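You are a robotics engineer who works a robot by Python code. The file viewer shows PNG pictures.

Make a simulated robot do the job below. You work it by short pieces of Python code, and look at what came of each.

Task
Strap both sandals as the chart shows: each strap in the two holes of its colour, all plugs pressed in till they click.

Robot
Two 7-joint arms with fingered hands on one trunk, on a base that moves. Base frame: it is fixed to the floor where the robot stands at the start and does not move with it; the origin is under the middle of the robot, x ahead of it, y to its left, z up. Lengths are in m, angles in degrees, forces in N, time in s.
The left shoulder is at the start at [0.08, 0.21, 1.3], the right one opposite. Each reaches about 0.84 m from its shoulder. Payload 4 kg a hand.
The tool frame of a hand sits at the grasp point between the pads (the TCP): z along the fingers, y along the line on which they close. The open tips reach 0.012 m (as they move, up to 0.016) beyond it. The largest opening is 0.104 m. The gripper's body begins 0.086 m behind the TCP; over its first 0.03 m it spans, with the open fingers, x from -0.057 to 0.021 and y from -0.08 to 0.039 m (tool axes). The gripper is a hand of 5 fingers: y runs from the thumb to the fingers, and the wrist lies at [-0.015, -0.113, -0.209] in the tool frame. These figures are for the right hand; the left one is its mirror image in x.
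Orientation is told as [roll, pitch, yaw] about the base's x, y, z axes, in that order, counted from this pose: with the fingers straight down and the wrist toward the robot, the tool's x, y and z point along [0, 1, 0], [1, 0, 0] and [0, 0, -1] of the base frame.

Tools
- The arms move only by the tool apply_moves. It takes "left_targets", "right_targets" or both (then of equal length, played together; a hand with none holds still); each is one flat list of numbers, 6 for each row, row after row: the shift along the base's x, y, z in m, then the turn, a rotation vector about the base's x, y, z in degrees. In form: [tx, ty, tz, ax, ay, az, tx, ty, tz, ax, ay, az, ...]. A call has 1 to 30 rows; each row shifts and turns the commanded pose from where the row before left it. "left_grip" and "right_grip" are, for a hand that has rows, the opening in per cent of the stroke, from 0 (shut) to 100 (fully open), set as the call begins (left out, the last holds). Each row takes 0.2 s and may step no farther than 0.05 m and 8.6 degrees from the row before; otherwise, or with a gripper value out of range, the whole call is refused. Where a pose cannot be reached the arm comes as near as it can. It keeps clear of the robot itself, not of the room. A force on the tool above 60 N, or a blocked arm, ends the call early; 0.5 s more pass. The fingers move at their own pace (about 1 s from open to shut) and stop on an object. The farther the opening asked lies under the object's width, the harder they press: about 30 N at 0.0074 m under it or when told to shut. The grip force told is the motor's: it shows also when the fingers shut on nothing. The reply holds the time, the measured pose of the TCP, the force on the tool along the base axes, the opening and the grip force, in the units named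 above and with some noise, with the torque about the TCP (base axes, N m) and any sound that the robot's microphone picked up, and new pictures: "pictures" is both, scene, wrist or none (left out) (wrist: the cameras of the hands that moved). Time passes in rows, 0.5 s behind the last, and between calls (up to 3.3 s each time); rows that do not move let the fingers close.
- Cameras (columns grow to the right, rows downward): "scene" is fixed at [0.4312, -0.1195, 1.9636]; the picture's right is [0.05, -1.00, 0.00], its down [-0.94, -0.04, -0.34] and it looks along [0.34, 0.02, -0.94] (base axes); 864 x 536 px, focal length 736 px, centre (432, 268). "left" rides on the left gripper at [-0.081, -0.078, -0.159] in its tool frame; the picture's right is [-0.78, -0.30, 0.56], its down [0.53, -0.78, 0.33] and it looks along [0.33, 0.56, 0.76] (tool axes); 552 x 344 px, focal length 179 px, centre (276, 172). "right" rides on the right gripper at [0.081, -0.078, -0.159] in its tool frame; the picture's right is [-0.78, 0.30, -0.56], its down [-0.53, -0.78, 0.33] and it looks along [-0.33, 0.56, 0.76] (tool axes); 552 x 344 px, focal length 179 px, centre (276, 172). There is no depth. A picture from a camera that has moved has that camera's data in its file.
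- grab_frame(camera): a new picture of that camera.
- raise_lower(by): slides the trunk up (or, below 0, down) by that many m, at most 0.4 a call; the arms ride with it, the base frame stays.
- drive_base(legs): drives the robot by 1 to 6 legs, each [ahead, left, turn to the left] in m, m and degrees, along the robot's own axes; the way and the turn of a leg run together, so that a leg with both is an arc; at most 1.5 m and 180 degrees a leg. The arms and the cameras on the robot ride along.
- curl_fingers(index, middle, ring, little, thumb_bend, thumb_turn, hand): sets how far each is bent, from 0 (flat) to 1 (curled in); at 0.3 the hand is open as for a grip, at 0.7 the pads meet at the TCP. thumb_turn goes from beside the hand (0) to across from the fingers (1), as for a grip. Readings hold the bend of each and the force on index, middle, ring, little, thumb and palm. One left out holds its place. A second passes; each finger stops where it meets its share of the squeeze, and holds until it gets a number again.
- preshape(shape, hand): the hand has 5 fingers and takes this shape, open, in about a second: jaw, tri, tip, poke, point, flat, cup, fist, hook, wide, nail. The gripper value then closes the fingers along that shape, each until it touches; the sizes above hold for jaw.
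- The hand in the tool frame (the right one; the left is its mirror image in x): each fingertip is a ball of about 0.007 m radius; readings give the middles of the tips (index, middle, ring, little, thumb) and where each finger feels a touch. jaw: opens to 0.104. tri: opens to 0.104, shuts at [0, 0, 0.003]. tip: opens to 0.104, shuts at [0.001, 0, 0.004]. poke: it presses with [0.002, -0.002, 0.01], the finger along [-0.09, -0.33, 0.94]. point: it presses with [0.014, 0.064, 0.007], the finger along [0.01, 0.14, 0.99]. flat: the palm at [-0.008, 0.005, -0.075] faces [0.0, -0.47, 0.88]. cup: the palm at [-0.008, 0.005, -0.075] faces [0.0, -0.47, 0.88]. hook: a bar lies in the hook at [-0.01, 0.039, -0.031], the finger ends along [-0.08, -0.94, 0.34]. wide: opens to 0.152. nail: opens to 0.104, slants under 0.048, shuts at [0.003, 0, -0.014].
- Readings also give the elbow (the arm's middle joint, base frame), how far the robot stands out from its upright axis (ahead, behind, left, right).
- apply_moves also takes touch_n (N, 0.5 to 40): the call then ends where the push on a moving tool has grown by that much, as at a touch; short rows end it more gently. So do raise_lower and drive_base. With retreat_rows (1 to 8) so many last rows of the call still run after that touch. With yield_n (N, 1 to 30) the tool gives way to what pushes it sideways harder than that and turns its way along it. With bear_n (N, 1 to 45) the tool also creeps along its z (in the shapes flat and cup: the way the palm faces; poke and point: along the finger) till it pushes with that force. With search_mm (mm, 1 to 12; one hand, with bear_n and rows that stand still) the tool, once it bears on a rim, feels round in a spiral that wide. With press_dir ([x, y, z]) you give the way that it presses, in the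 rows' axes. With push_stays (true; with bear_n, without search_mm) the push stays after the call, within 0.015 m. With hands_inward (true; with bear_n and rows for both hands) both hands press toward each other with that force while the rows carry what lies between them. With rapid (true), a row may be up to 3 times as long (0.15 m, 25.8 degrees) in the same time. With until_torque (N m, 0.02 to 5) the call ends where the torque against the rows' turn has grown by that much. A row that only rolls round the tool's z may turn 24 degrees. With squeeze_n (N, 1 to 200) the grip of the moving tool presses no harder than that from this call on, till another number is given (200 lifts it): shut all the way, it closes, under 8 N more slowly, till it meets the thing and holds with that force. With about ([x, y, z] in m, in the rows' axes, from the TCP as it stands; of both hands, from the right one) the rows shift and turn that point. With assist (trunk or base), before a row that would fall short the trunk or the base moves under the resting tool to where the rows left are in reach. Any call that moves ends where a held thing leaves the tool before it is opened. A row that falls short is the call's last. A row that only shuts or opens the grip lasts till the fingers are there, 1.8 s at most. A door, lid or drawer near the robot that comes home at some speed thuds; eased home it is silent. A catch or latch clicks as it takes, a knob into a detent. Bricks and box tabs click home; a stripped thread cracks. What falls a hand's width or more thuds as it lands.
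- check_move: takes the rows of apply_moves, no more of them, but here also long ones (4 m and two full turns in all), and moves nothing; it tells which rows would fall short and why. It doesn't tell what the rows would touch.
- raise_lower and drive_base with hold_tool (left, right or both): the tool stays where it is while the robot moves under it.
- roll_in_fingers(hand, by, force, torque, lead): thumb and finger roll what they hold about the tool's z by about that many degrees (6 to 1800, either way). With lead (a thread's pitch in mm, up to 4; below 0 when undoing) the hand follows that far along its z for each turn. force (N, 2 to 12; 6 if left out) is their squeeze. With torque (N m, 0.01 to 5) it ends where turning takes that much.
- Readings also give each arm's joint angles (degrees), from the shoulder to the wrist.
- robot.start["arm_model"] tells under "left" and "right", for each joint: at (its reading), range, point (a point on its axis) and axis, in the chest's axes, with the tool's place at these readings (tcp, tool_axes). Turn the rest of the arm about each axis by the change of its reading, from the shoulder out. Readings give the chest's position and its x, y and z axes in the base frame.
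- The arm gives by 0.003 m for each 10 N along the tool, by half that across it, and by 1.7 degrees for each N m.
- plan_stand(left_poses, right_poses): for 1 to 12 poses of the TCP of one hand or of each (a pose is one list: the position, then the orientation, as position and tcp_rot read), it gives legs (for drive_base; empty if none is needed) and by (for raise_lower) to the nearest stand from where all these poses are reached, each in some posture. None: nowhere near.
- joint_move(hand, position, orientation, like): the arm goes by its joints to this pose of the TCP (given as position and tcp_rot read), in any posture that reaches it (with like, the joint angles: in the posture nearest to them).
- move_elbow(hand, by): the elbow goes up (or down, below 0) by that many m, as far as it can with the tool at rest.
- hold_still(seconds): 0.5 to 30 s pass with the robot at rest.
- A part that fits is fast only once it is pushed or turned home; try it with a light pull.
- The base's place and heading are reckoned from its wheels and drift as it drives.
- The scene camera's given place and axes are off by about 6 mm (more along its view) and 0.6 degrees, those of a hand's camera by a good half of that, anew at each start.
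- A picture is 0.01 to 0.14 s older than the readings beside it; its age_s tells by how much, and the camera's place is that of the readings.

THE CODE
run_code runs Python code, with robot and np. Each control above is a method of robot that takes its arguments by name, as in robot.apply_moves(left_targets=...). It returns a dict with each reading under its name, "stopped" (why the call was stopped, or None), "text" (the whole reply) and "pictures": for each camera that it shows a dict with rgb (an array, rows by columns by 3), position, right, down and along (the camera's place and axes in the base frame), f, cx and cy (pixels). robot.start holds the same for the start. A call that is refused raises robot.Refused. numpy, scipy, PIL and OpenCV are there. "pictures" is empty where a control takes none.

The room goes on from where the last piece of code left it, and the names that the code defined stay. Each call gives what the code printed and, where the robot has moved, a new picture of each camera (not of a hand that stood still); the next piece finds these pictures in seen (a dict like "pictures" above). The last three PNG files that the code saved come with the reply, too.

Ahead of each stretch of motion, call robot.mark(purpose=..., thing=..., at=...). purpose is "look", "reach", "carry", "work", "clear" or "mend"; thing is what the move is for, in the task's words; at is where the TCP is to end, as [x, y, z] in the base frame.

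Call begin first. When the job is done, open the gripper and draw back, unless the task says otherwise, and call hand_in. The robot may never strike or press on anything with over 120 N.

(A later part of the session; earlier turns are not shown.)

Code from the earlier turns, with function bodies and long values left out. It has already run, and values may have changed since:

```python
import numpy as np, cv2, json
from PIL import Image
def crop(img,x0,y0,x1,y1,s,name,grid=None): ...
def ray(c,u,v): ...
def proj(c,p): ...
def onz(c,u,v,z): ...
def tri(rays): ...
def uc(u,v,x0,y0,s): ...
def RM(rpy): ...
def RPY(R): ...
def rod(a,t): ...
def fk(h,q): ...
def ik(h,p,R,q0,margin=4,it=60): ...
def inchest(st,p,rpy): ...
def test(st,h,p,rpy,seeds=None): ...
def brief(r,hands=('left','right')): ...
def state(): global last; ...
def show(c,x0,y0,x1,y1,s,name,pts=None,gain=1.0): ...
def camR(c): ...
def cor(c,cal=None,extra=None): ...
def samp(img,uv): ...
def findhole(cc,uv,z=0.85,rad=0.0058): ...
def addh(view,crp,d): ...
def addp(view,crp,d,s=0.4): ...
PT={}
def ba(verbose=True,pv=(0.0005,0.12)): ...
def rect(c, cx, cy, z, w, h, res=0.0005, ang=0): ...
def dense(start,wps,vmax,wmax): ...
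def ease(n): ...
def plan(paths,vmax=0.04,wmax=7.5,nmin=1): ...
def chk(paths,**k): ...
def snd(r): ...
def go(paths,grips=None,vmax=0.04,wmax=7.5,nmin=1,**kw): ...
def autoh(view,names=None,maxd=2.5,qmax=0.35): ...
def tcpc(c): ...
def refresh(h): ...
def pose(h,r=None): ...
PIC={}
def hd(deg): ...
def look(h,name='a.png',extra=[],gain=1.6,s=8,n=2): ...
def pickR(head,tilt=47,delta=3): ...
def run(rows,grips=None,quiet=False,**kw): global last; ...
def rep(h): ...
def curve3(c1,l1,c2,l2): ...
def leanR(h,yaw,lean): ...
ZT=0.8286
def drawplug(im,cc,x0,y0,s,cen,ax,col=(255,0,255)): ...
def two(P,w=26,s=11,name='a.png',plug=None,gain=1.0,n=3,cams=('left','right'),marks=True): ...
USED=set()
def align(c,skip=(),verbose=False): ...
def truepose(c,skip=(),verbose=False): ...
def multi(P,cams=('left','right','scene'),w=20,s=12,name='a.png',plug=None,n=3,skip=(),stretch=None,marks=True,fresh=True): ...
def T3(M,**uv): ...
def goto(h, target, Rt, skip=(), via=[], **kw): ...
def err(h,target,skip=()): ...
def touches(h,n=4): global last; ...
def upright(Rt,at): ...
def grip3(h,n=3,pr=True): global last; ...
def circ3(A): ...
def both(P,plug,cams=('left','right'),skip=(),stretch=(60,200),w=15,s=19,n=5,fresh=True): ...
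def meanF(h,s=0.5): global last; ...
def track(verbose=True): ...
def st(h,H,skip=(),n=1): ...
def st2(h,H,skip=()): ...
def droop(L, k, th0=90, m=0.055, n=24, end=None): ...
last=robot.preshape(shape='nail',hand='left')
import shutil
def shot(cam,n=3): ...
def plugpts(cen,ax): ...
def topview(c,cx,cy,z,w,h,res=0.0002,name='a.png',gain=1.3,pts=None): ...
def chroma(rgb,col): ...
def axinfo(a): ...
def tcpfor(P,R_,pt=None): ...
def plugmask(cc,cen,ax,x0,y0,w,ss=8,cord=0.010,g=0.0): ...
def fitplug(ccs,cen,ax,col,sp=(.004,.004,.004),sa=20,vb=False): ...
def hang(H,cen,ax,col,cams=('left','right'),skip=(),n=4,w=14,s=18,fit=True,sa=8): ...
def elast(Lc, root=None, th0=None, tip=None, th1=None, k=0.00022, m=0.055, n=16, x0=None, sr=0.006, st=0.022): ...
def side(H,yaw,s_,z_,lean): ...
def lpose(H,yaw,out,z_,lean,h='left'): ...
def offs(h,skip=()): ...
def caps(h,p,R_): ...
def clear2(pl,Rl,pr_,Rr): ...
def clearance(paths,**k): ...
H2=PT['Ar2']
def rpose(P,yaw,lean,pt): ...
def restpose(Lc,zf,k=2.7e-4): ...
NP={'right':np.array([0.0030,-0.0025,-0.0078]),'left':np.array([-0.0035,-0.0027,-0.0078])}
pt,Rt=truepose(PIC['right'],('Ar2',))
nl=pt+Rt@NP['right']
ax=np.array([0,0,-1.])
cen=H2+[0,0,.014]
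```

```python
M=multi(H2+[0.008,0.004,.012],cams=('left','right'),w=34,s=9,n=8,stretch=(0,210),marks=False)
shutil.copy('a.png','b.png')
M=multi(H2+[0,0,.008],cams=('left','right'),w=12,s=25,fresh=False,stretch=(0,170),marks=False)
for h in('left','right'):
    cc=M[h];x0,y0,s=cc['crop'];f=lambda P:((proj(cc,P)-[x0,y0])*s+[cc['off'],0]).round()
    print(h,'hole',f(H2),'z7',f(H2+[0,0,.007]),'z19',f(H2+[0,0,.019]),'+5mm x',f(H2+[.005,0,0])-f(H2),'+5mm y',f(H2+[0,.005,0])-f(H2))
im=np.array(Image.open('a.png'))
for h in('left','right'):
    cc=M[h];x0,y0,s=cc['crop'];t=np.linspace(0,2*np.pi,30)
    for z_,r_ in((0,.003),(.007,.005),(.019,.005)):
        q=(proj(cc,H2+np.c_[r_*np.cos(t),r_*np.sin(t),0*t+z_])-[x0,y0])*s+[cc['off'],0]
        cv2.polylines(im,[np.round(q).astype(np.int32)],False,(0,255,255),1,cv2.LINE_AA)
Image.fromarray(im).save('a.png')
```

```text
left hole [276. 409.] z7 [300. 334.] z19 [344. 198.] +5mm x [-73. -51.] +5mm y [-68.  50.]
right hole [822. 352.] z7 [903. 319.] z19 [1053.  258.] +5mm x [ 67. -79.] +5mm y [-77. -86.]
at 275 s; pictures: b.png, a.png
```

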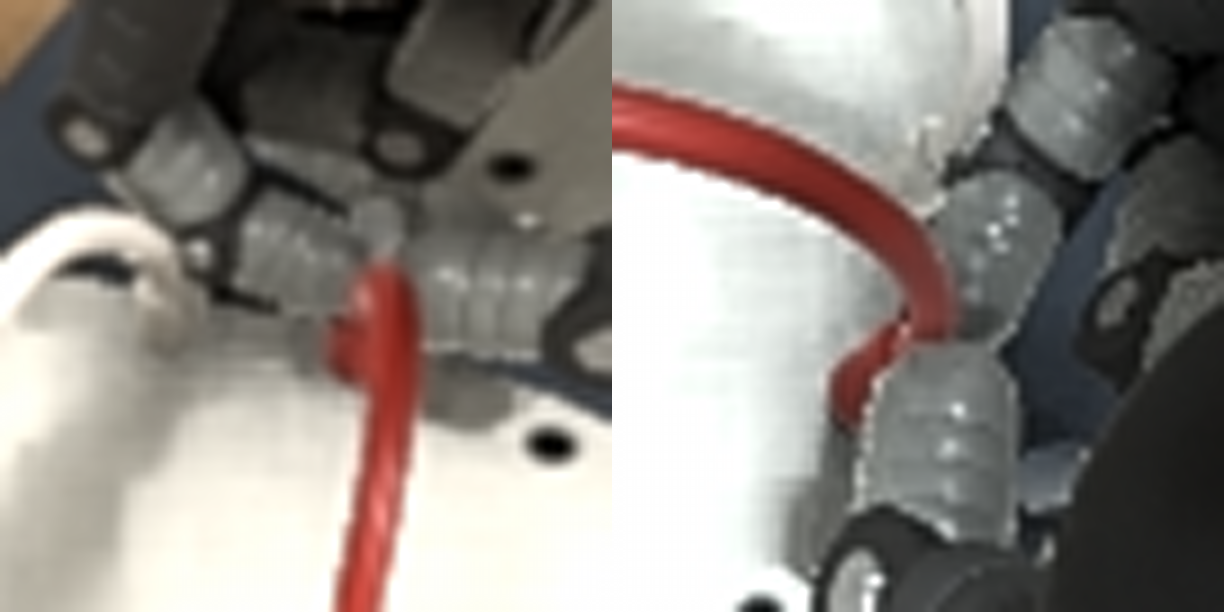

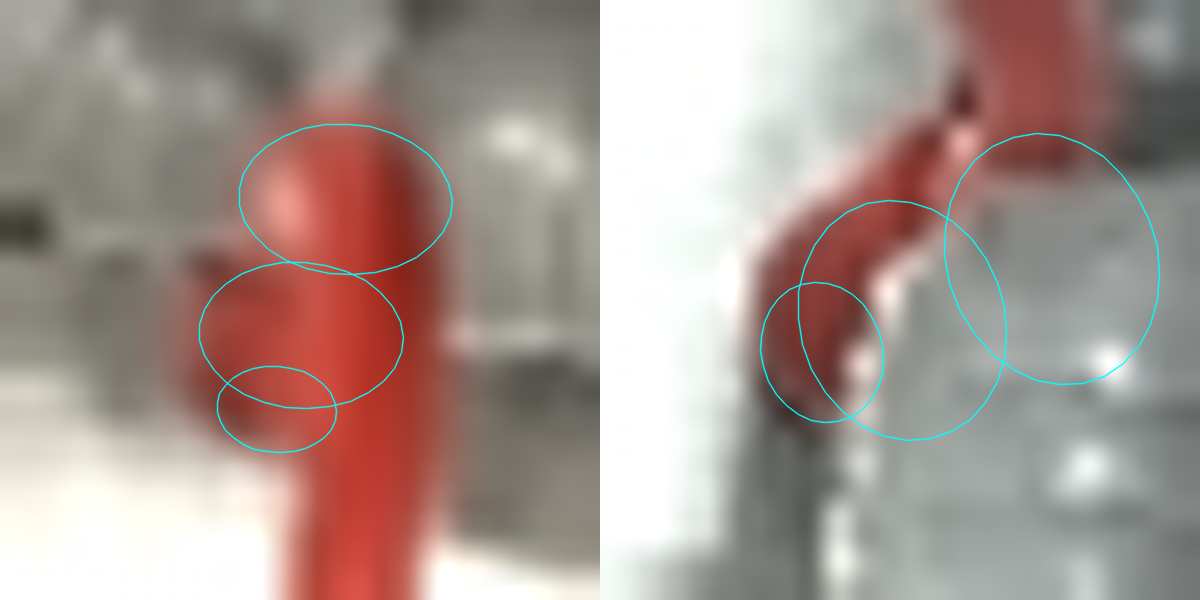

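```python
r=run({'right':[[-0.0004,-0.0008,0,0,0,0]]*3+[[0]*6]*3},bear_n=20,press_dir=[0,0,-1])
print(last['right_contact_force']);st2('right',H2)
M=both(H2+[0,0,.008],(H2+[0,0,.006],ax),cams=('left','right'),stretch=(0,190),w=13,s=14,n=3)
```

```text
t276.7 right [0.7937 0.1065 0.8561] [ 2.4 -0.5 20.2] F [0.91, -0.48, 18.74] w 0.0029 gf 2.8 tips [3.7, 4.0, -15.2] [3.2, -11.3, -17.2] ff [9.4, 0.1, 0.0, 0.0, 1.5, 0.0] touch [[5.6, 1.4, -8.6], None, None, None, [1.9, -5.1, -9.5]]
   >>  {'heard': 'snap'}
[1.3, -0.3, 19.6]
t 276.7 F [0.91, -0.48, 18.74] ff [9.4, 0.1, 0.0, 0.0, 1.5, 0.0] nail-H [ 1.3 -0.9 12.2] tips [3.7, 4.0, -15.2] [3.2, -11.3, -17.2] touch [[5.6, 1.4, -8.6], None, None, None, [1.9, -5.1, -9.5]]
at 277 s; pictures: scene, right, a.png
```

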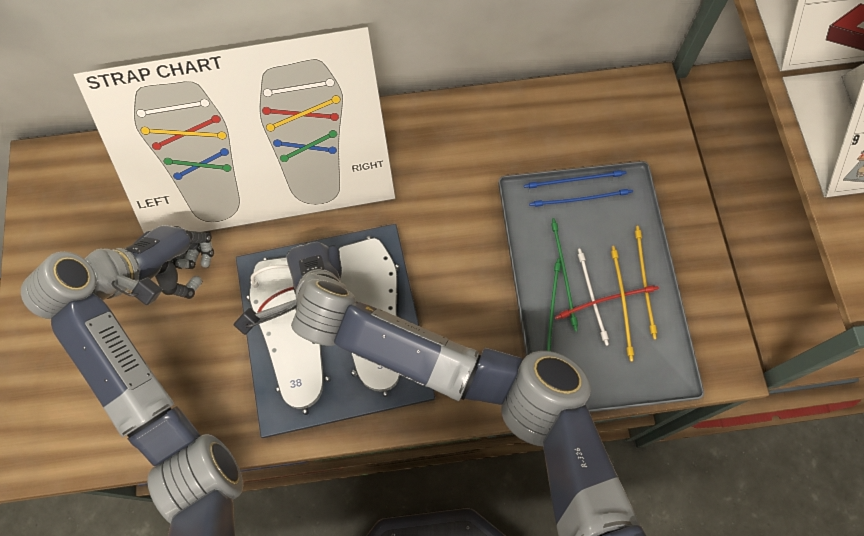

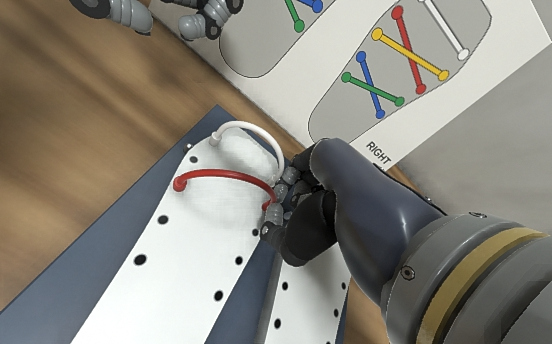

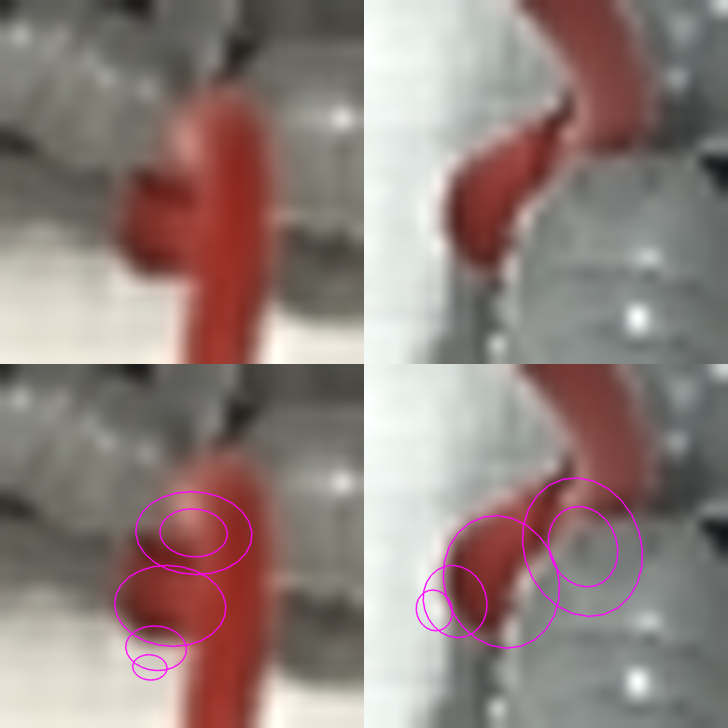

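```python
c,_=shot('scene',8);cs=cor(c)
TV=topview(c,0.86,-0.37,ZT+.001,0.2,0.2,pts=[[.890,-.389],[.927,-.423],[.881,-.328]])
for k in(2.7e-4,3.3e-4):
  for th0 in(15,0,-15,-30):
    th,P,Mr=elast(0.154,np.zeros(2),th0,k=k,sr=0.0001);print(k,th0,'tip',P[-1].round(4),'ang',np.degrees(th[-1]).round(1),'M',round(Mr*1e3,2))
```

```text
0.00027 15 tip [ 0.0728 -0.1434] ang -81.1 M -3.11
0.00027 0 tip [ 0.0643 -0.1518] ang -82.6 M -2.78
0.00027 -15 tip [ 0.0549 -0.1591] ang -83.9 M -2.4
0.00027 -30 tip [ 0.0448 -0.1651] ang -85.2 M -1.97
0.00033 15 tip [ 0.0824 -0.1385] ang -77.8 M -3.4
0.00033 0 tip [ 0.0727 -0.1482] ang -79.8 M -3.05
0.00033 -15 tip [ 0.0621 -0.1566] ang -81.7 M -2.63
0.00033 -30 tip [ 0.0507 -0.1635] ang -83.4 M -2.17
at 277 s; pictures: a.png
```

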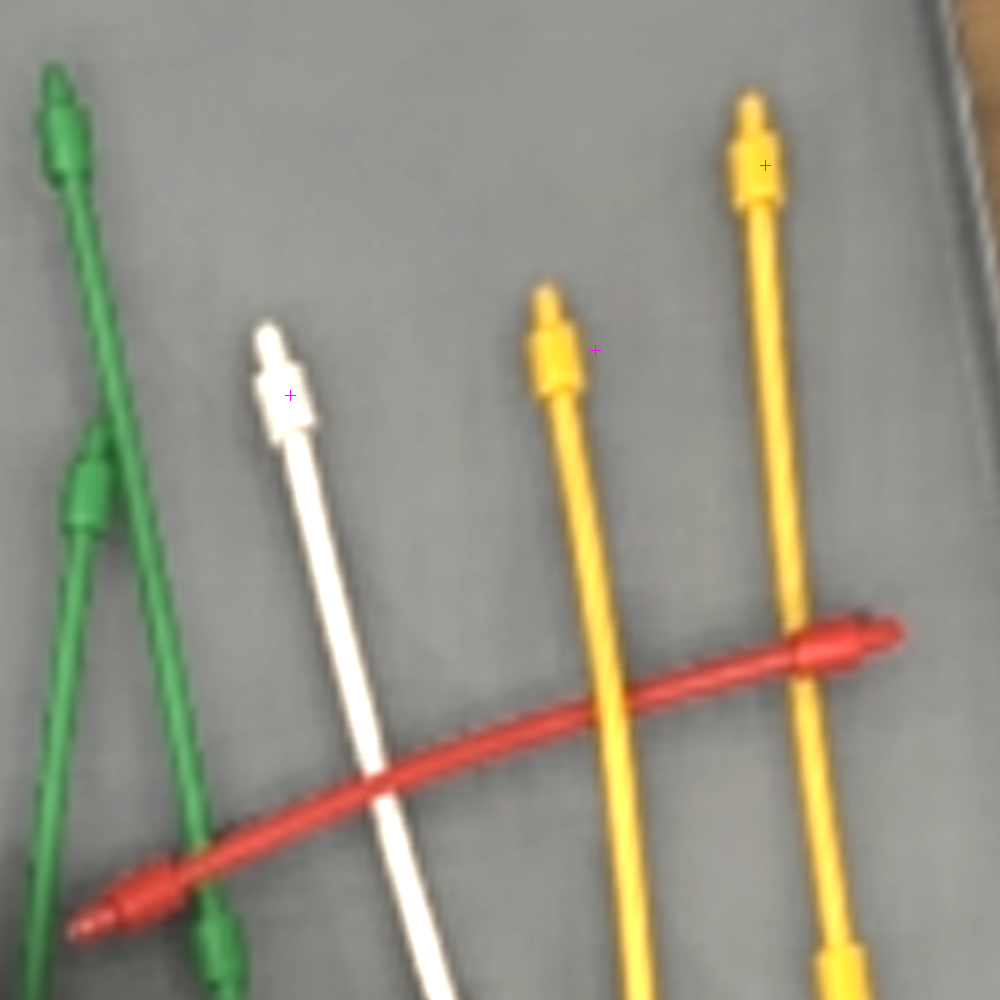

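```python
def chroma(rgb,col):
    r,g,b=[np.asarray(rgb,np.float32)[...,i] for i in range(3)];s=r+g+b+40
    if col=='red': return np.clip(((r-1.45*np.maximum(g,b))/s+0.01)/0.12,0,1)
    if col=='yellow': return np.clip(((np.minimum(r,g*1.2)-b)/s-0.17)/0.14,0,1)
    if col=='blue': return np.clip(((b-r)/s-0.12)/0.14,0,1)
    if col=='green': return np.clip(((g-r)/s-0.02)/0.14,0,1)
def axv(head,elev): return np.cos(np.radians(elev))*hd(head)+np.array([0,0,np.sin(np.radians(elev))])
cen,ax=fitplug([cs],[.8884,-.3812,ZT+.002],axv(10,-8),'yellow',sp=(.003,.003,.0001),sa=5,vb=True);print(cen,axinfo(ax))
CP={'right':np.array([0.0042,-0.003,-0.0078]),'left':np.array([-0.0045,-0.003,-0.0078])}
Rg=pickR(10,42,0);tg=cen-0.0098*ax;pg=tg-Rg@CP['right'];print(pg,RPY(Rg))
robot.mark(purpose='work',thing='red strap plug (light pull check)',at=(pose('right')[0]+[0,0,.005]).tolist())
r=run({'right':[[0,0,0.007,0,0,0]]*2+[[0,0,0.002,0,0,0]]},quiet=True);st2('right',H2)
p,Rc=pose('right')
path={'right':[(p+0.004*hd(-70)+[0,0,0.003],Rc),(p+0.03*hd(-70)+[0,0,0.025],leanR('right',22,5)),(np.array([.83,-.1,.93]),RM([-10,0,50])),(pg+[-0.005,0.04,0.06],RM([-38,0,95])),(pg+[0,0,0.03],Rg),(pg+[0,0,0.016],Rg)]}
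chk(path)
```

```text
grow [-0.71] cost 30.0
[ 0.8864 -0.3811  0.8306] heading 5 elev -15
[ 0.8846 -0.3776  0.8302] [-42.   0. 100.]
t 277.7 F [1.1, 0.4, 0.9] ff [0.0, 0.0, 0.0, 0.0, 0.0, 0.0] nail-H [ 0.4 -2.4 16.1] tips [3.9, 5.2, -13.3] [3.2, -11.3, -15.1] touch None
right 16 rows; model err 0.0 q end [  63.   50.  -59.   62.   91.  -69. -126.] elbow [ 0.48 -0.51  0.98]
every row is in reach
right fingertips at the last pose, as now bent (base frame): [[0.872, -0.376, 0.853], [0.856, -0.387, 0.891], [0.863, -0.389, 0.908], [0.869, -0.389, 0.92], [0.874, -0.392, 0.855]]
at 278 s; pictures: scene, right
```

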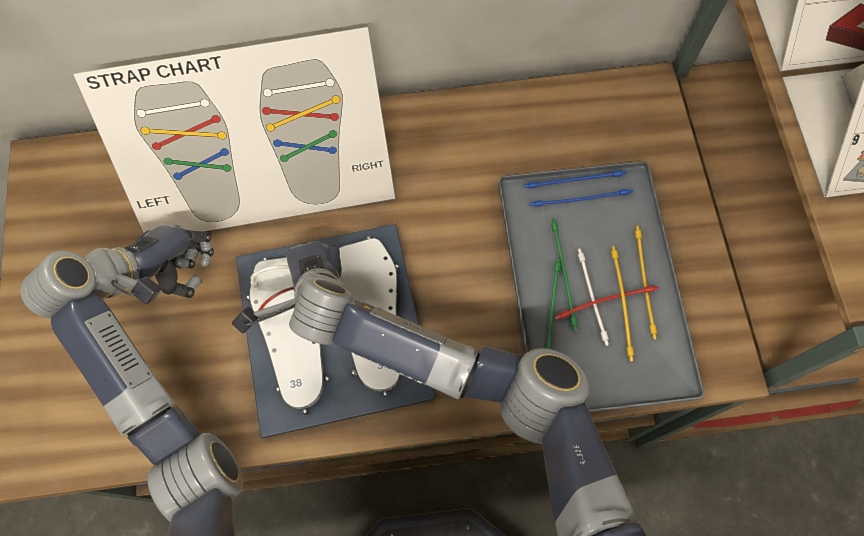

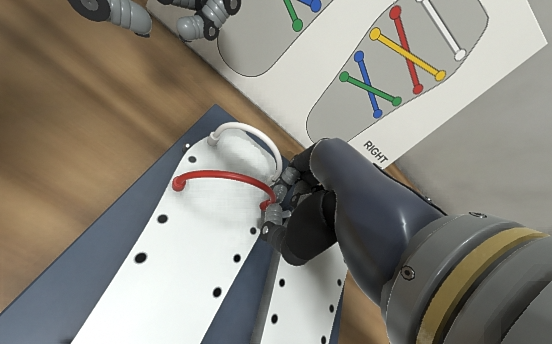

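```python
robot.mark(purpose='reach',thing='yellow strap in the tray (cord behind the far plug)',at=pg.tolist())
r=go(path,grips={'right':14},vmax=0.04)
M=multi(cen,cams=('right',),w=24,s=14,n=4,marks=False)
cen2,ax2=fitplug([M['right']],cen,ax,'yellow',sp=(.003,.003,.001),sa=6,vb=True);print(cen2,axinfo(ax2),((cen2-cen)*1000).round(1))
M=both(cen,(cen,ax),cams=('right',),stretch=None,w=24,s=11,fresh=False)
track()
```

```text
t281.3 right [ 0.8838 -0.3815  0.8454] [-42.    0.1 100. ] F [-0.8, -0.1, -0.6] w 0.0148 gf 0.0 tips [2.9, 15.3, -13.3] [2.4, -15.9, -15.1] ff [0.0, 0.1, 0.1, 0.0, 0.0, 0.0] touch None
grow [-1.52] cost 100.0
[ 0.8868 -0.3814  0.8296] heading 13 elev -8 [ 0.4 -0.3 -1. ]
A 6 holes; shift [-0.2 -0. ] turn -1.05; B 10 holes; shift [-0.  0.] turn -0.01;
at 281 s; pictures: scene, right, a.png
```

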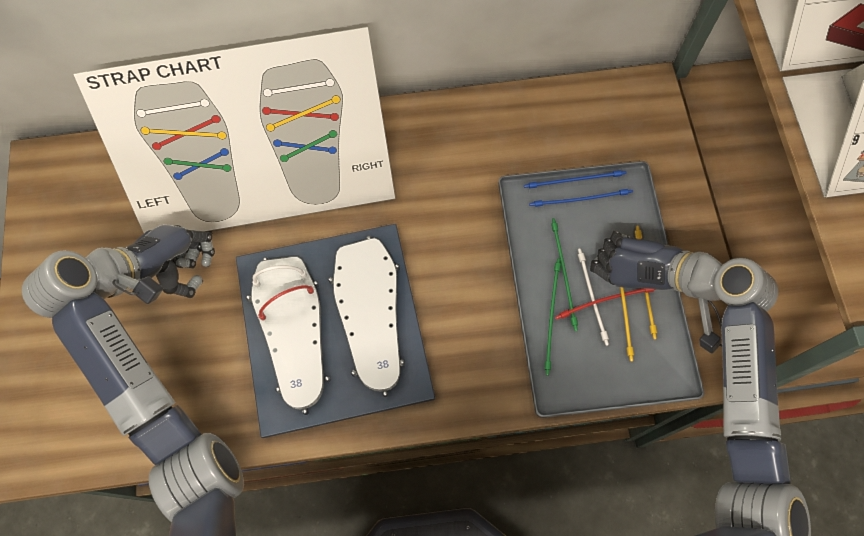

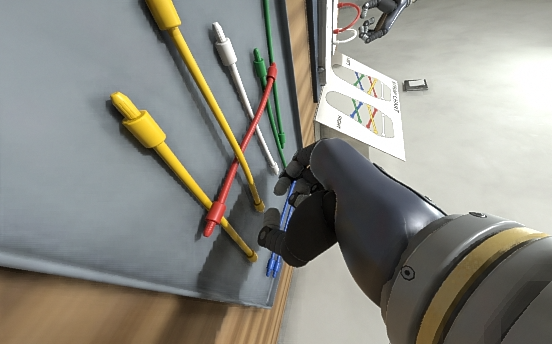

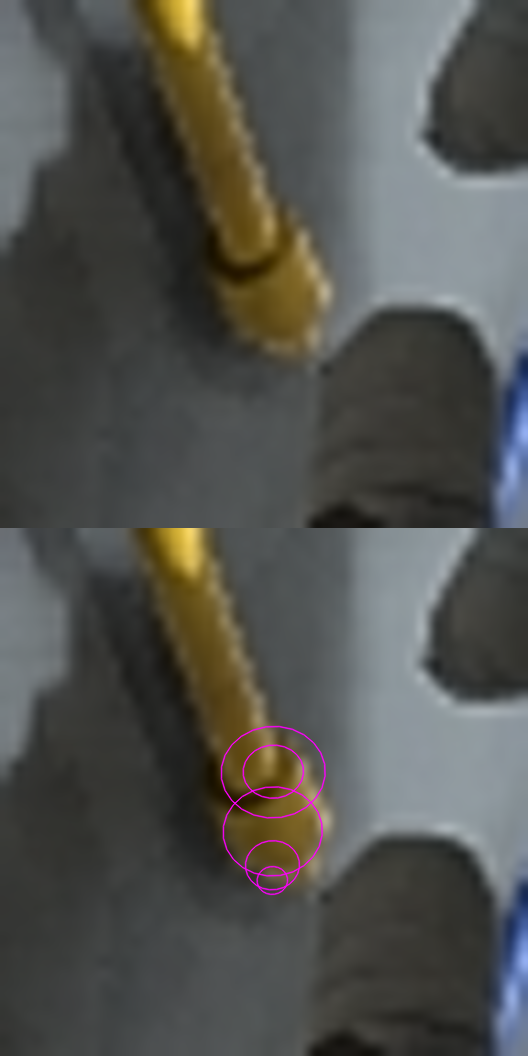

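```python
ts=TV(563,396);print(ts)
top,e=tri([ray(M['right'],*uc(252,243,*M['right']['crop'])),ray(cs,*proj(cs,ts))]);print(top,e)
ax=axv(10,-5);tg=top-0.0040*ax;cen=top+.006*ax
pg=tg-Rg@CP['right'];print(pg)
r=go({'right':[(pg+[0,0,.004],Rg),(pg,Rg)]},vmax=0.005,touch_n=2.0)
p,Rc=pose('right');print('pinch-target',((p+Rc@CP['right']-tg)*1000).round(1))
M=both(cen,(cen,ax),cams=('right',),stretch=None,w=24,s=11)
```

```text
[ 0.8808 -0.3826  0.8296]
[ 0.8804 -0.3823  0.8303] [0.0001, 0.0001]
[ 0.8842 -0.3786  0.8277]
t283.3 right [ 0.8862 -0.3772  0.8285] [-41.9   0.2  99.9] F [-0.6, -0.2, 0.3] w 0.0148 gf 0.1 tips [2.9, 15.3, -13.3] [2.4, -15.9, -15.1] ff [0.0, 0.0, 0.1, 0.0, 0.0, 0.0] touch None
pinch-target [2.1 1.5 0.8]
at 283 s; pictures: scene, right, a.png
```

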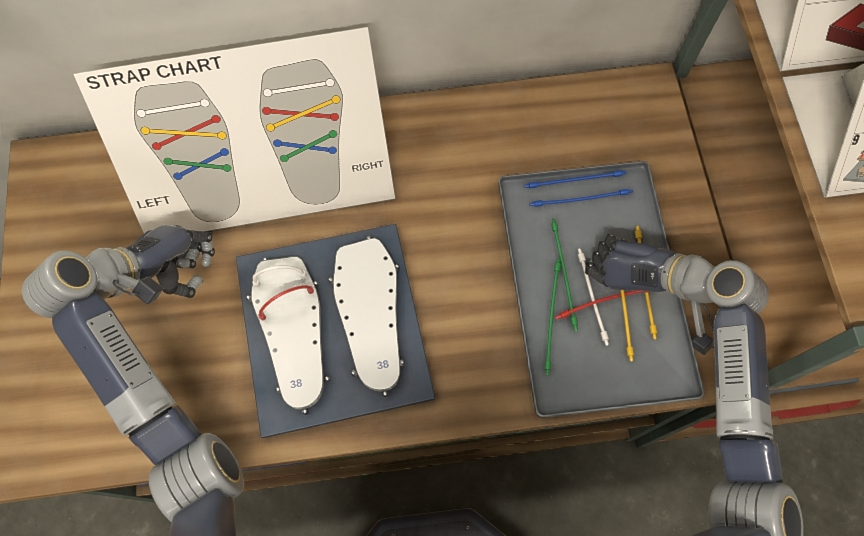

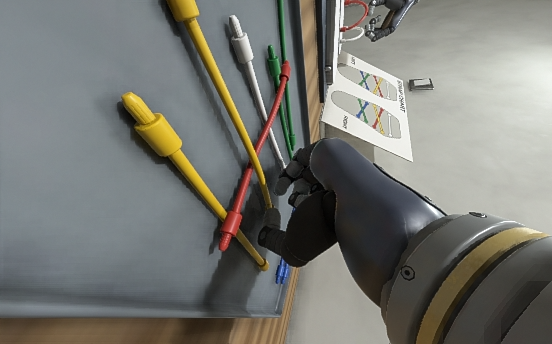

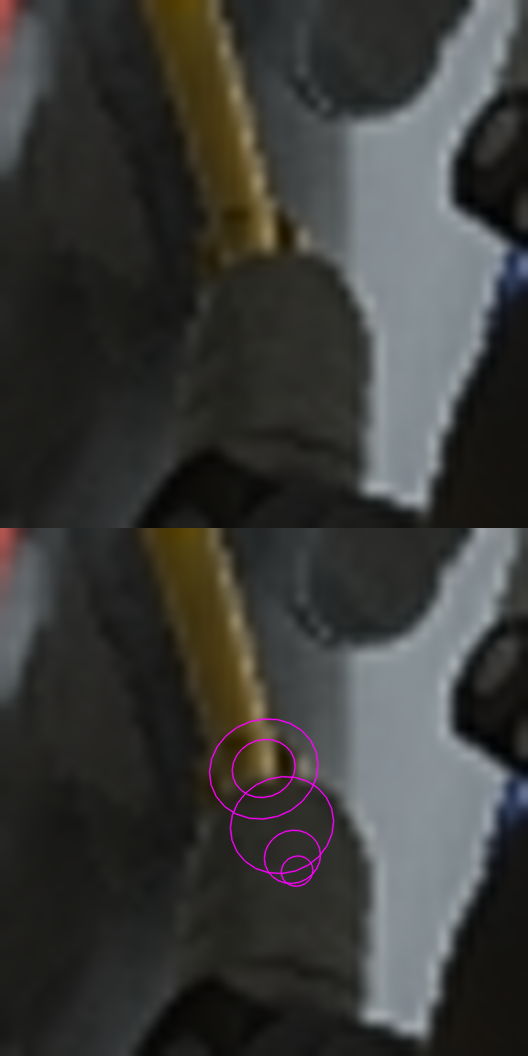

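```python
r=run({'right':[[-0.0024,-0.0012,-0.001,0,0,0]]},quiet=True)
refresh('right');p,Rc=pose('right');print('pinch-target',((p+Rc@CP['right']-tg)*1000).round(1),last['right_contact_force'])
r=run({'right':[[0]*6]*3},grips={'right':0},squeeze_n=3.5)
robot.mark(purpose='carry',thing='yellow strap',at=(PT['Al2']+[0,-0.06,0.16]).tolist())
r=run({'right':[[-0.001,0,0.006,0,0,0],[-0.002,0,0.009,0,0,0],[-0.004,0,0.012,0,0,0],[-0.005,0,0.012,0,0,0]]})
p,Rc=pose('right');nl=p+Rc@CP['right']
M=both(nl+.01*ax,(nl+.01*ax,ax),cams=('right','scene'),stretch=None,w=24,s=11)
```

```text
pinch-target [-0.6  2.   0.1] [-0.5, -0.1, -0.4]
t285.7 right [ 0.8837 -0.377   0.8278] [-42.    0.2 100. ] F [0.02, 0.09, 0.24] w 0.0 gf 3.2 tips [3.3, 4.5, -13.0] [2.8, -10.2, -14.5] ff [0.1, 0.1, 0.0, 0.1, 0.1, 0.0] touch None
t287.1 right [ 0.8685 -0.3783  0.8661] [-42.    0.2 100. ] F [0.4, 0.6, -0.7] w 0.0 gf 3.7 tips [3.3, 4.5, -13.0] [2.8, -10.2, -14.5] ff [0.1, 0.1, 0.0, 0.1, 0.1, 0.0] touch None
at 287 s; pictures: scene, right, a.png
```

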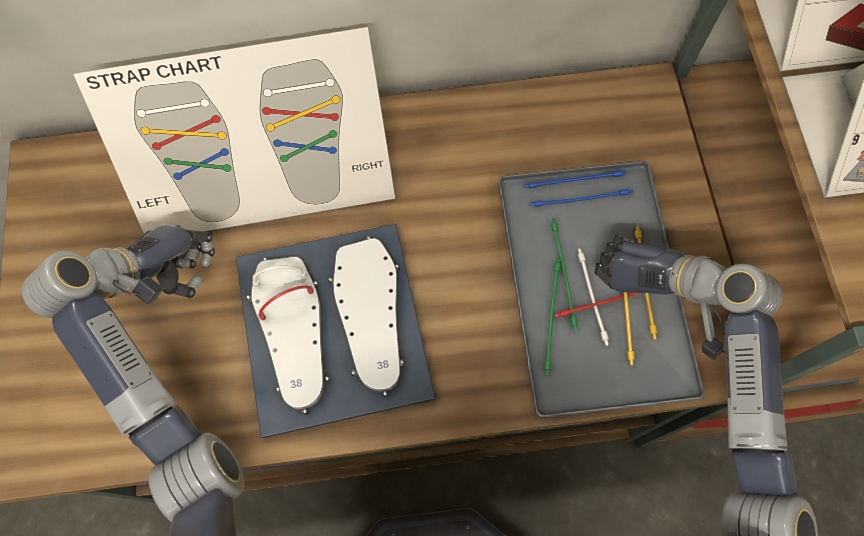

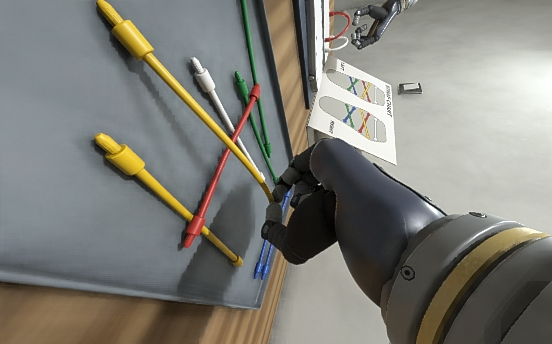

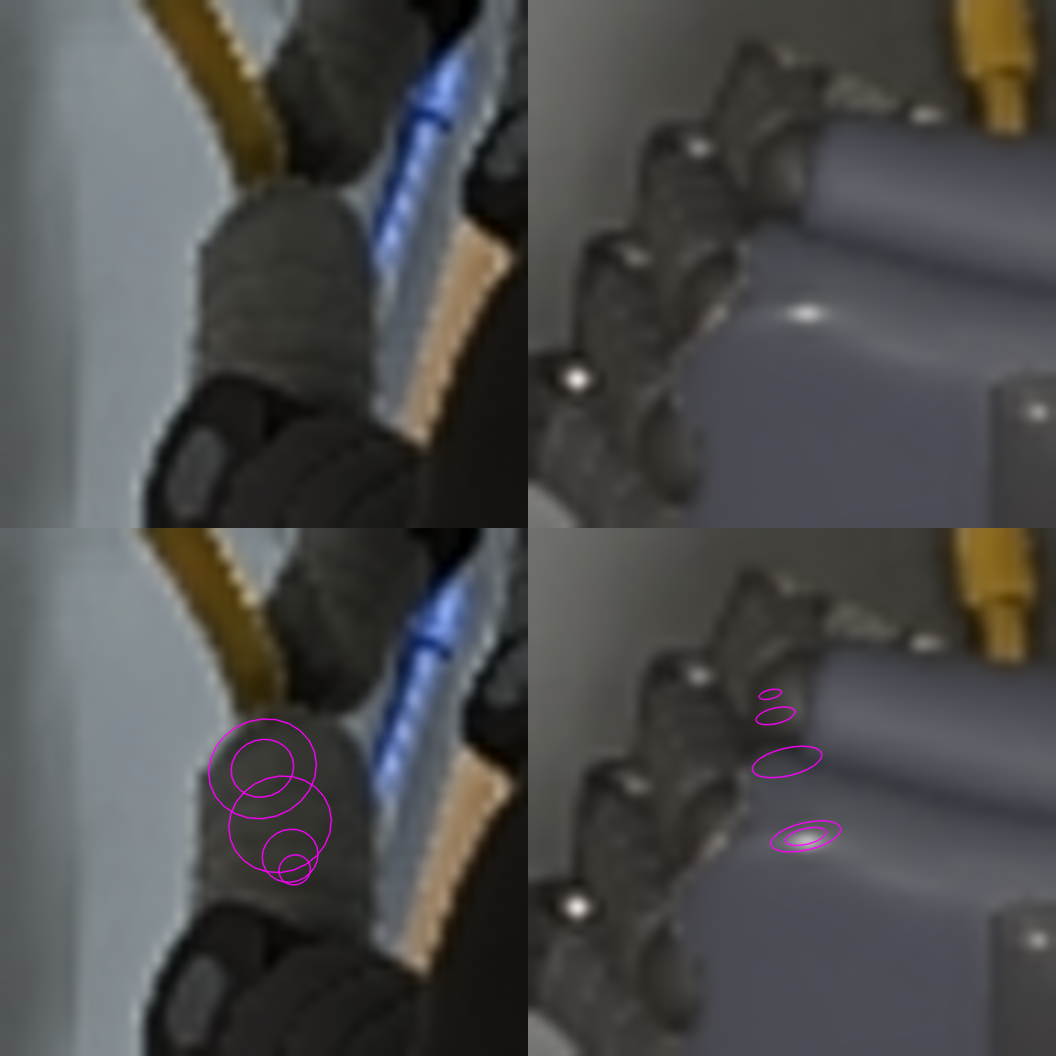

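```python
H=PT['Al2'];H2=PT['Ar3'];print(np.linalg.norm(H-H2),np.degrees(np.arctan2(*(H-H2)[[1,0]])))
def rp(P,yaw,lean,pt=None):
    R_=leanR('right',yaw,lean);return (tcpfor(P,R_,CP['right'] if pt is None else pt),R_)
yw=0
pathR=[rp([.835,-.385,.935],100,-42),rp([.80,-.385,1.0],97,-40),rp([.80,-.32,1.06],80,-36),rp([.78,-.05,1.08],25,-28),rp(H-0.08*hd(90+yw)+[0,0,.215],yw,-25),rp(H-0.08*hd(90+yw)+[0,0,.175],yw,-25)]
SB=lpose(H,18,0.105,0.04,30)
path={'right':pathR,'left':[SB]}
chk(path,vmax=.032);print(clearance(path,vmax=.032),clear2(*SB,*rp(H-0.07*hd(90+yw)+[0,0,.14],yw,-25)))
```

```text
0.09024097878633686 86.7527452655479
right 23 rows; model err 0.0001 q end [-38.  93. -86.  21.  43. -99.  55.] elbow [ 0.57 -0.11  1.19]
left 23 rows; model err 0.0 q end [ 59.  40. -44.  81.  56. -72.   6.] elbow [0.33 0.27 0.94]
every row is in reach
left fingertips at the last pose, as now bent (base frame): [[0.752, 0.296, 0.896], [0.725, 0.315, 0.919], [0.716, 0.332, 0.919], [0.712, 0.344, 0.918], [0.722, 0.287, 0.897]]
right fingertips at the last pose, as now bent (base frame): [[0.778, 0.11, 1.03], [0.77, 0.116, 1.073], [0.767, 0.104, 1.086], [0.766, 0.097, 1.096], [0.763, 0.11, 1.033]]
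[0.573 0.574 0.578 0.581 0.578 0.574 0.56  0.532 0.504 0.477 0.45  0.422 0.381 0.332 0.283 0.236 0.192 0.152 0.111 0.077 0.057 0.05  0.032 0.015] -0.014544549334309147
at 287 s; pictures: scene
```

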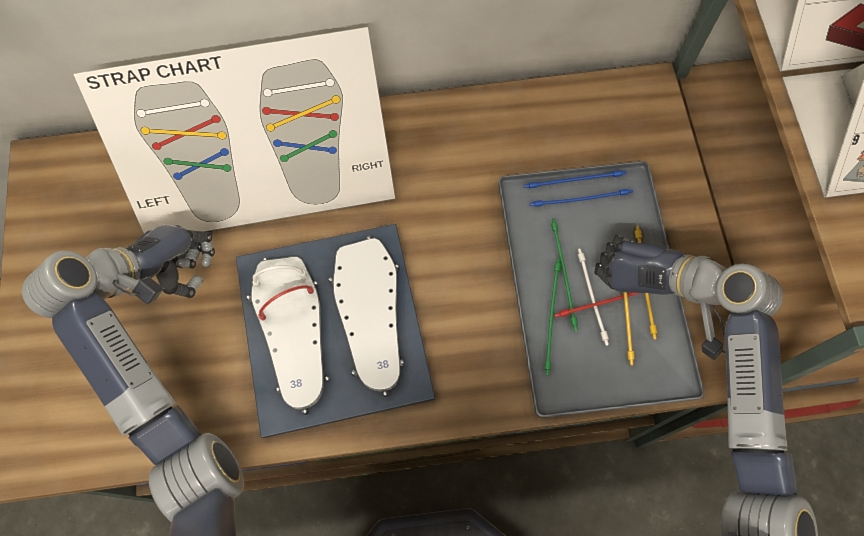

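```python
yw=22
pathR=[rp([.835,-.385,.935],100,-42),rp([.80,-.385,1.0],97,-40),rp([.80,-.32,1.06],80,-36),rp([.80,-.05,1.08],35,-26),rp(H-0.08*hd(90+yw)+[0,0,.215],yw,-22),rp(H-0.08*hd(90+yw)+[0,0,.175],yw,-22)]
SB=lpose(H,12,0.125,0.035,33)
path={'right':pathR,'left':[SB]}
chk(path,vmax=.032);cl=clearance(path,vmax=.032);c2=clear2(*SB,*rp(H-0.07*hd(90+yw)+[0,0,.14],yw,-22));print(cl,c2)
if cl.min()>0.02 and c2>0.012:
    robot.mark(purpose='carry',thing='yellow strap (lower plug over left sandal outer hole 2)',at=pathR[-1][0].tolist())
    r=go(path,vmax=.032)
    M=multi(H+[0,0,0.04],cams=('left','right','scene'),w=40,s=5,n=3,marks=False)
```

```text
right 23 rows; model err 0.0 q end [-25.  90. -78.  40.  40. -88.  42.] elbow [ 0.61 -0.16  1.18]
left 23 rows; model err 0.0 q end [ 58.  46. -44.  69.  68. -72.  -5.] elbow [0.34 0.29 0.96]
every row is in reach
left fingertips at the last pose, as now bent (base frame): [[0.759, 0.317, 0.892], [0.735, 0.34, 0.913], [0.727, 0.358, 0.912], [0.724, 0.371, 0.91], [0.728, 0.311, 0.893]]
right fingertips at the last pose, as now bent (base frame): [[0.807, 0.118, 1.031], [0.798, 0.119, 1.073], [0.8, 0.106, 1.086], [0.802, 0.098, 1.096], [0.793, 0.113, 1.033]]
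[0.573 0.575 0.579 0.583 0.584 0.582 0.569 0.542 0.515 0.491 0.465 0.439 0.412 0.369 0.325 0.283 0.243 0.207 0.169 0.134 0.108 0.094 0.081 0.069] 0.04276173164707402
t292.9 right [0.8077 0.1099 1.02  ] [-22.2   0.2  22.1] F [-0.1, -0.4, -0.2] w 0.0 gf 3.4 tips [3.3, 4.5, -13.0] [3.0, -9.5, -13.7] ff [0.0, 0.1, 0.1, 0.0, 0.0, 0.1] touch None
t292.9 left [0.7453 0.3107 0.8767] [-33.3  -0.3  12. ] F [-0.9, -0.2, 0.3] w 0.0163 gf 0.0 tips [-2.8, 14.9, -13.7] [-2.8, -16.7, -15.2] ff [0.0, 0.0, 0.0, 0.0, 0.1, 0.0] touch None
at 293 s; pictures: scene, right, left, a.png
```

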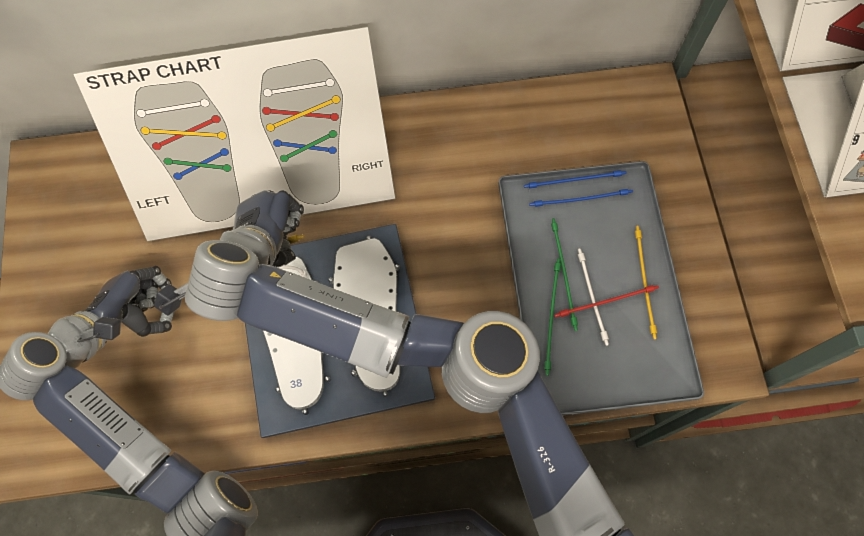

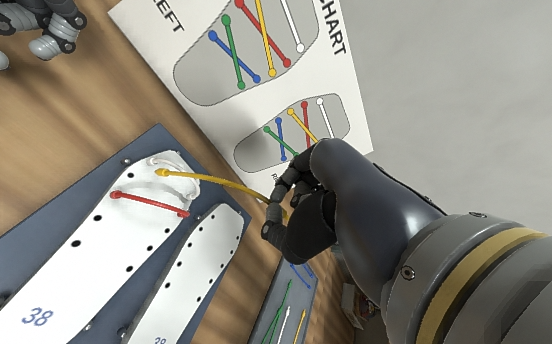

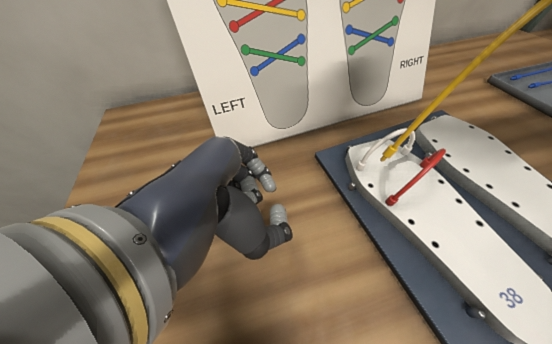

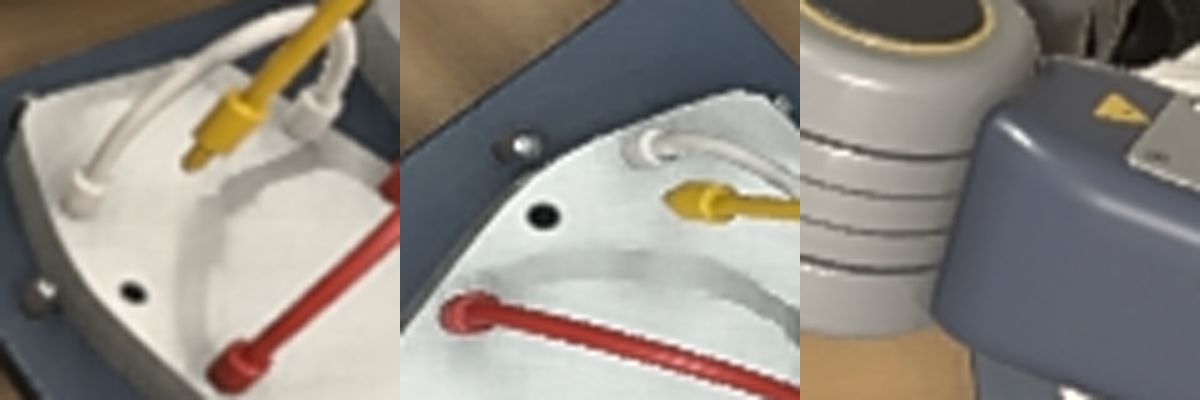

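```python
q,e=T3(M,left=(227,128),right=(700,202));print(q,e)
cen,ax=fitplug([M['left'],M['right']],q,axv(112,-80),'yellow',vb=True,sa=10)
print(cen,axinfo(ax),'tip-H',((cen+.016*ax-H)*1000).round(1))
pt,Rt=truepose(PIC['right']);nl=pt+Rt@CP['right'];print('lower-pinch',cen-nl)
M1=both(cen,(cen,ax),cams=('left','right'),stretch=None,w=14,s=14,fresh=False);shutil.copy('a.png','b.png')
M2=multi(nl,cams=('right','scene'),w=30,s=9,fresh=False,plug=(nl+.01*axv(-68,0),axv(-68,0)),marks=False)
```

```text
[0.7841 0.1782 0.8961] [0.0, 0.0]
grow [-1.05 -1.24] cost 77.0
[0.7846 0.1779 0.8981] heading 89 elev -80 tip-H [16.1 -7.6 31.3]
lower-pinch [-0.0165  0.0622 -0.1278]
at 293 s; pictures: b.png, a.png
```

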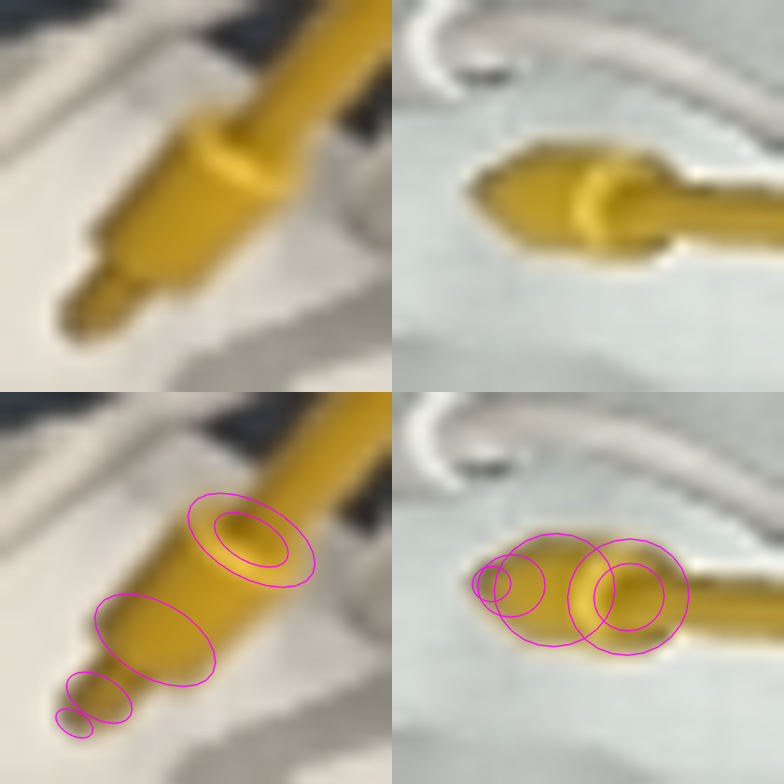

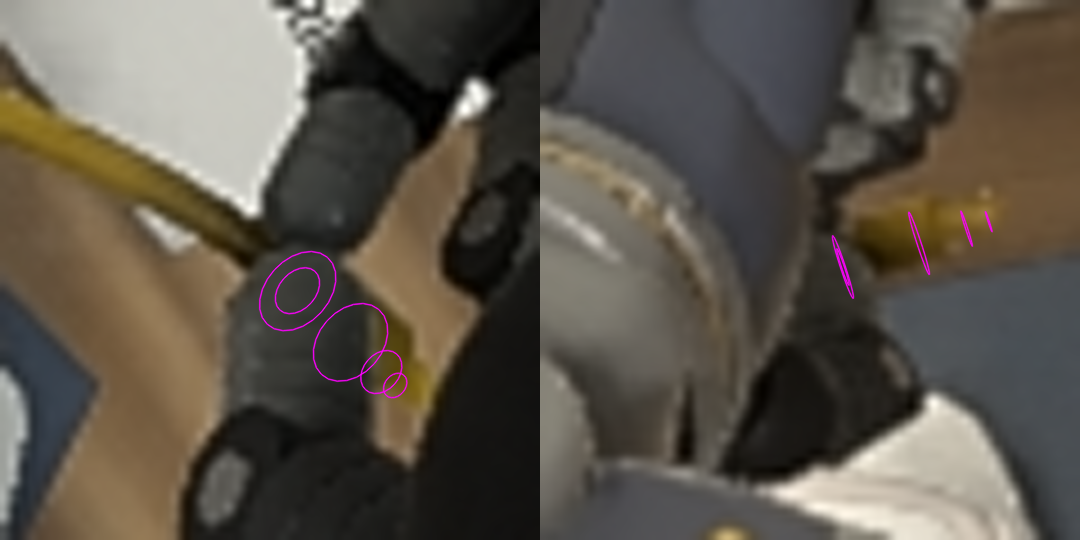

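```python
d=H-0.003*ax-(cen+.016*ax)
p,Rc=pose('right')
r=go({'right':[(p+d*[.85,.85,.5],Rc),(p+d,Rc)]},vmax=0.012)
cen,ax,M=hang(H,cen+(pose('right')[0]-p),ax,'yellow',skip=('Al2',),s=14)
```

```text
t294.4 right [0.7908 0.1168 0.9939] [-22.2   0.4  22. ] F [-0.1, -0.5, 0.5] w 0.0 gf 3.4 tips [3.3, 4.5, -13.0] [3.0, -9.5, -13.7] ff [0.0, 0.0, 0.0, 0.0, 0.1, 0.0] touch None
grow [-1.17 -1.16] cost 78.0
[0.7684 0.1837 0.8702] heading 92 elev -80 tip-H [-0.1 -1.9  3.5] top [-0.  -5.6 25.1]
at 295 s; pictures: scene, right, a.png
```

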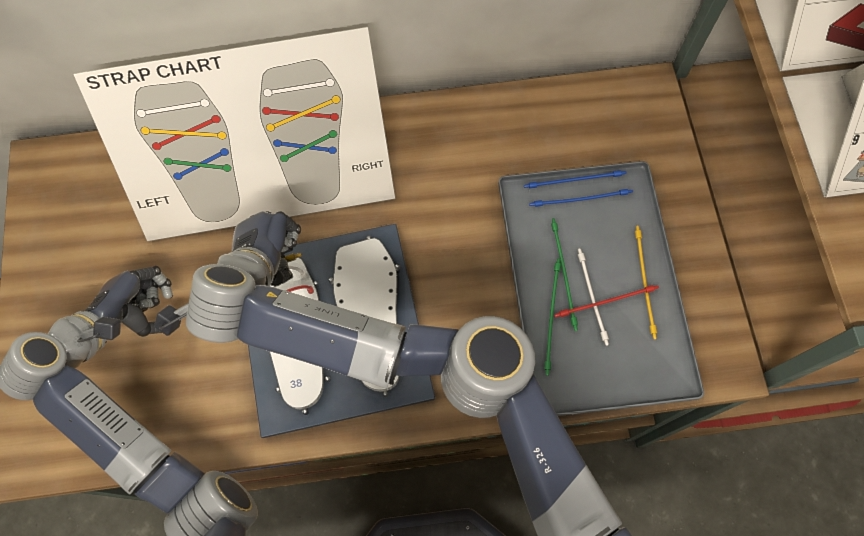

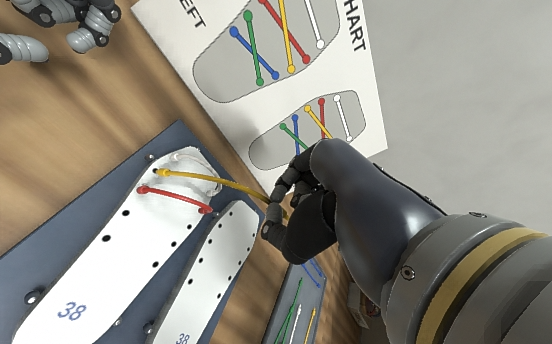

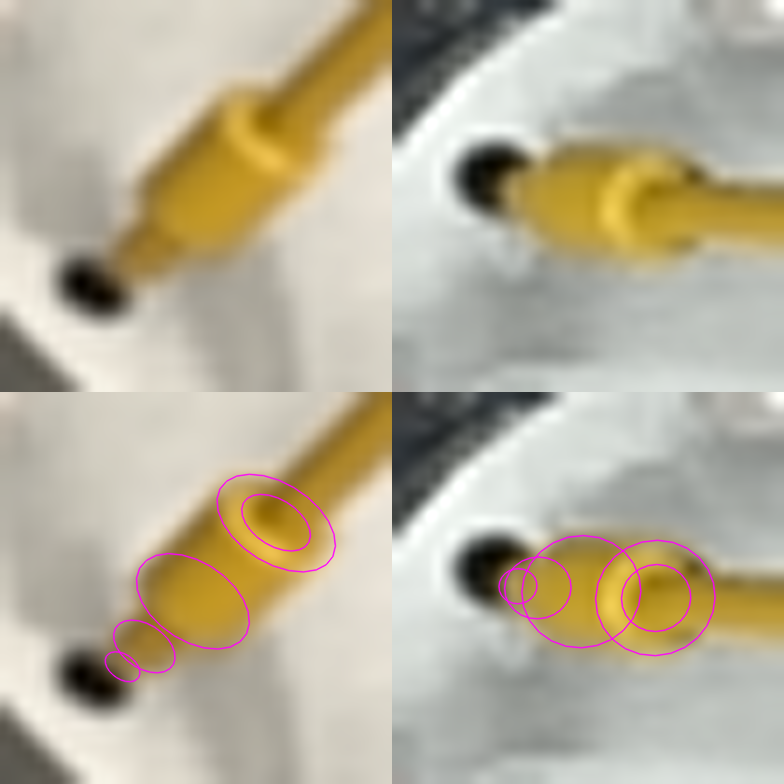

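```python
r=run({'right':[[0.0001,0.0016,-0.0012,0,0,0],[0,0.0002,-0.0028,0,0,0],[0,0.0005,-0.0025,0,0,0],[-0.0005,0.002,-0.0015,0,0,0]]})
cen,ax,M=hang(H,H+[0,-0.001,0.014],axv(92,-85),'yellow',skip=('Al2',),s=14)
USED.add('Al2')
pt,Rt=truepose(PIC['right']);nl=pt+Rt@CP['right'];print('pinch-H',((nl-H)*1000).round(1))
for th0,s_,z_ in[(-10,-.066,.140),(0,-.08,.13),(10,-.095,.118),(20,-.105,.105),(25,-.112,.095),(30,-.112,.09),(30,-.12,.085)]:
    th,P,Mr=elast(0.146,np.array([s_,z_]),th0,tip=np.array([0,-.002]),k=3e-4,sr=1e-4);print(th0,s_,z_,'tip ang',np.degrees(th[-1]).round(1),'M',round(Mr*1e3,2),'clear',clear2(*lpose(H,18,0,.014,8),*rp(H+s_*hd(105)+[0,0,z_],15,th0-12)).round(3))
```

```text
t296.1 right [0.7898 0.1207 0.9834] [-22.2   0.3  22.1] F [0.2, 0.6, -0.2] w 0.0 gf 3.4 tips [3.3, 4.5, -13.0] [3.0, -9.5, -13.7] ff [0.1, 0.0, 0.0, 0.0, 0.0, 0.0] touch None
grow [-1.29 -1.35] cost 73.0
[0.7679 0.1875 0.8672] heading 56 elev -87 tip-H [-0.2 -0.   0.2] top [-0.8 -1.  22.2]
pinch-H [ 15.2 -62.3 138.6]
-10 -0.066 0.14 tip ang -86.1 M -1.88 clear -0.019
0 -0.08 0.13 tip ang -82.0 M -1.88 clear -0.016
10 -0.095 0.118 tip ang -75.4 M -1.92 clear 0.002
20 -0.105 0.105 tip ang -72.4 M -1.87 clear 0.022
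25 -0.112 0.095 tip ang -69.8 M -1.71 clear 0.025
30 -0.112 0.09 tip ang -71.4 M -1.69 clear 0.025
30 -0.12 0.085 tip ang -64.4 M -1.68 clear 0.023
at 301 s; pictures: scene, right, a.png
```

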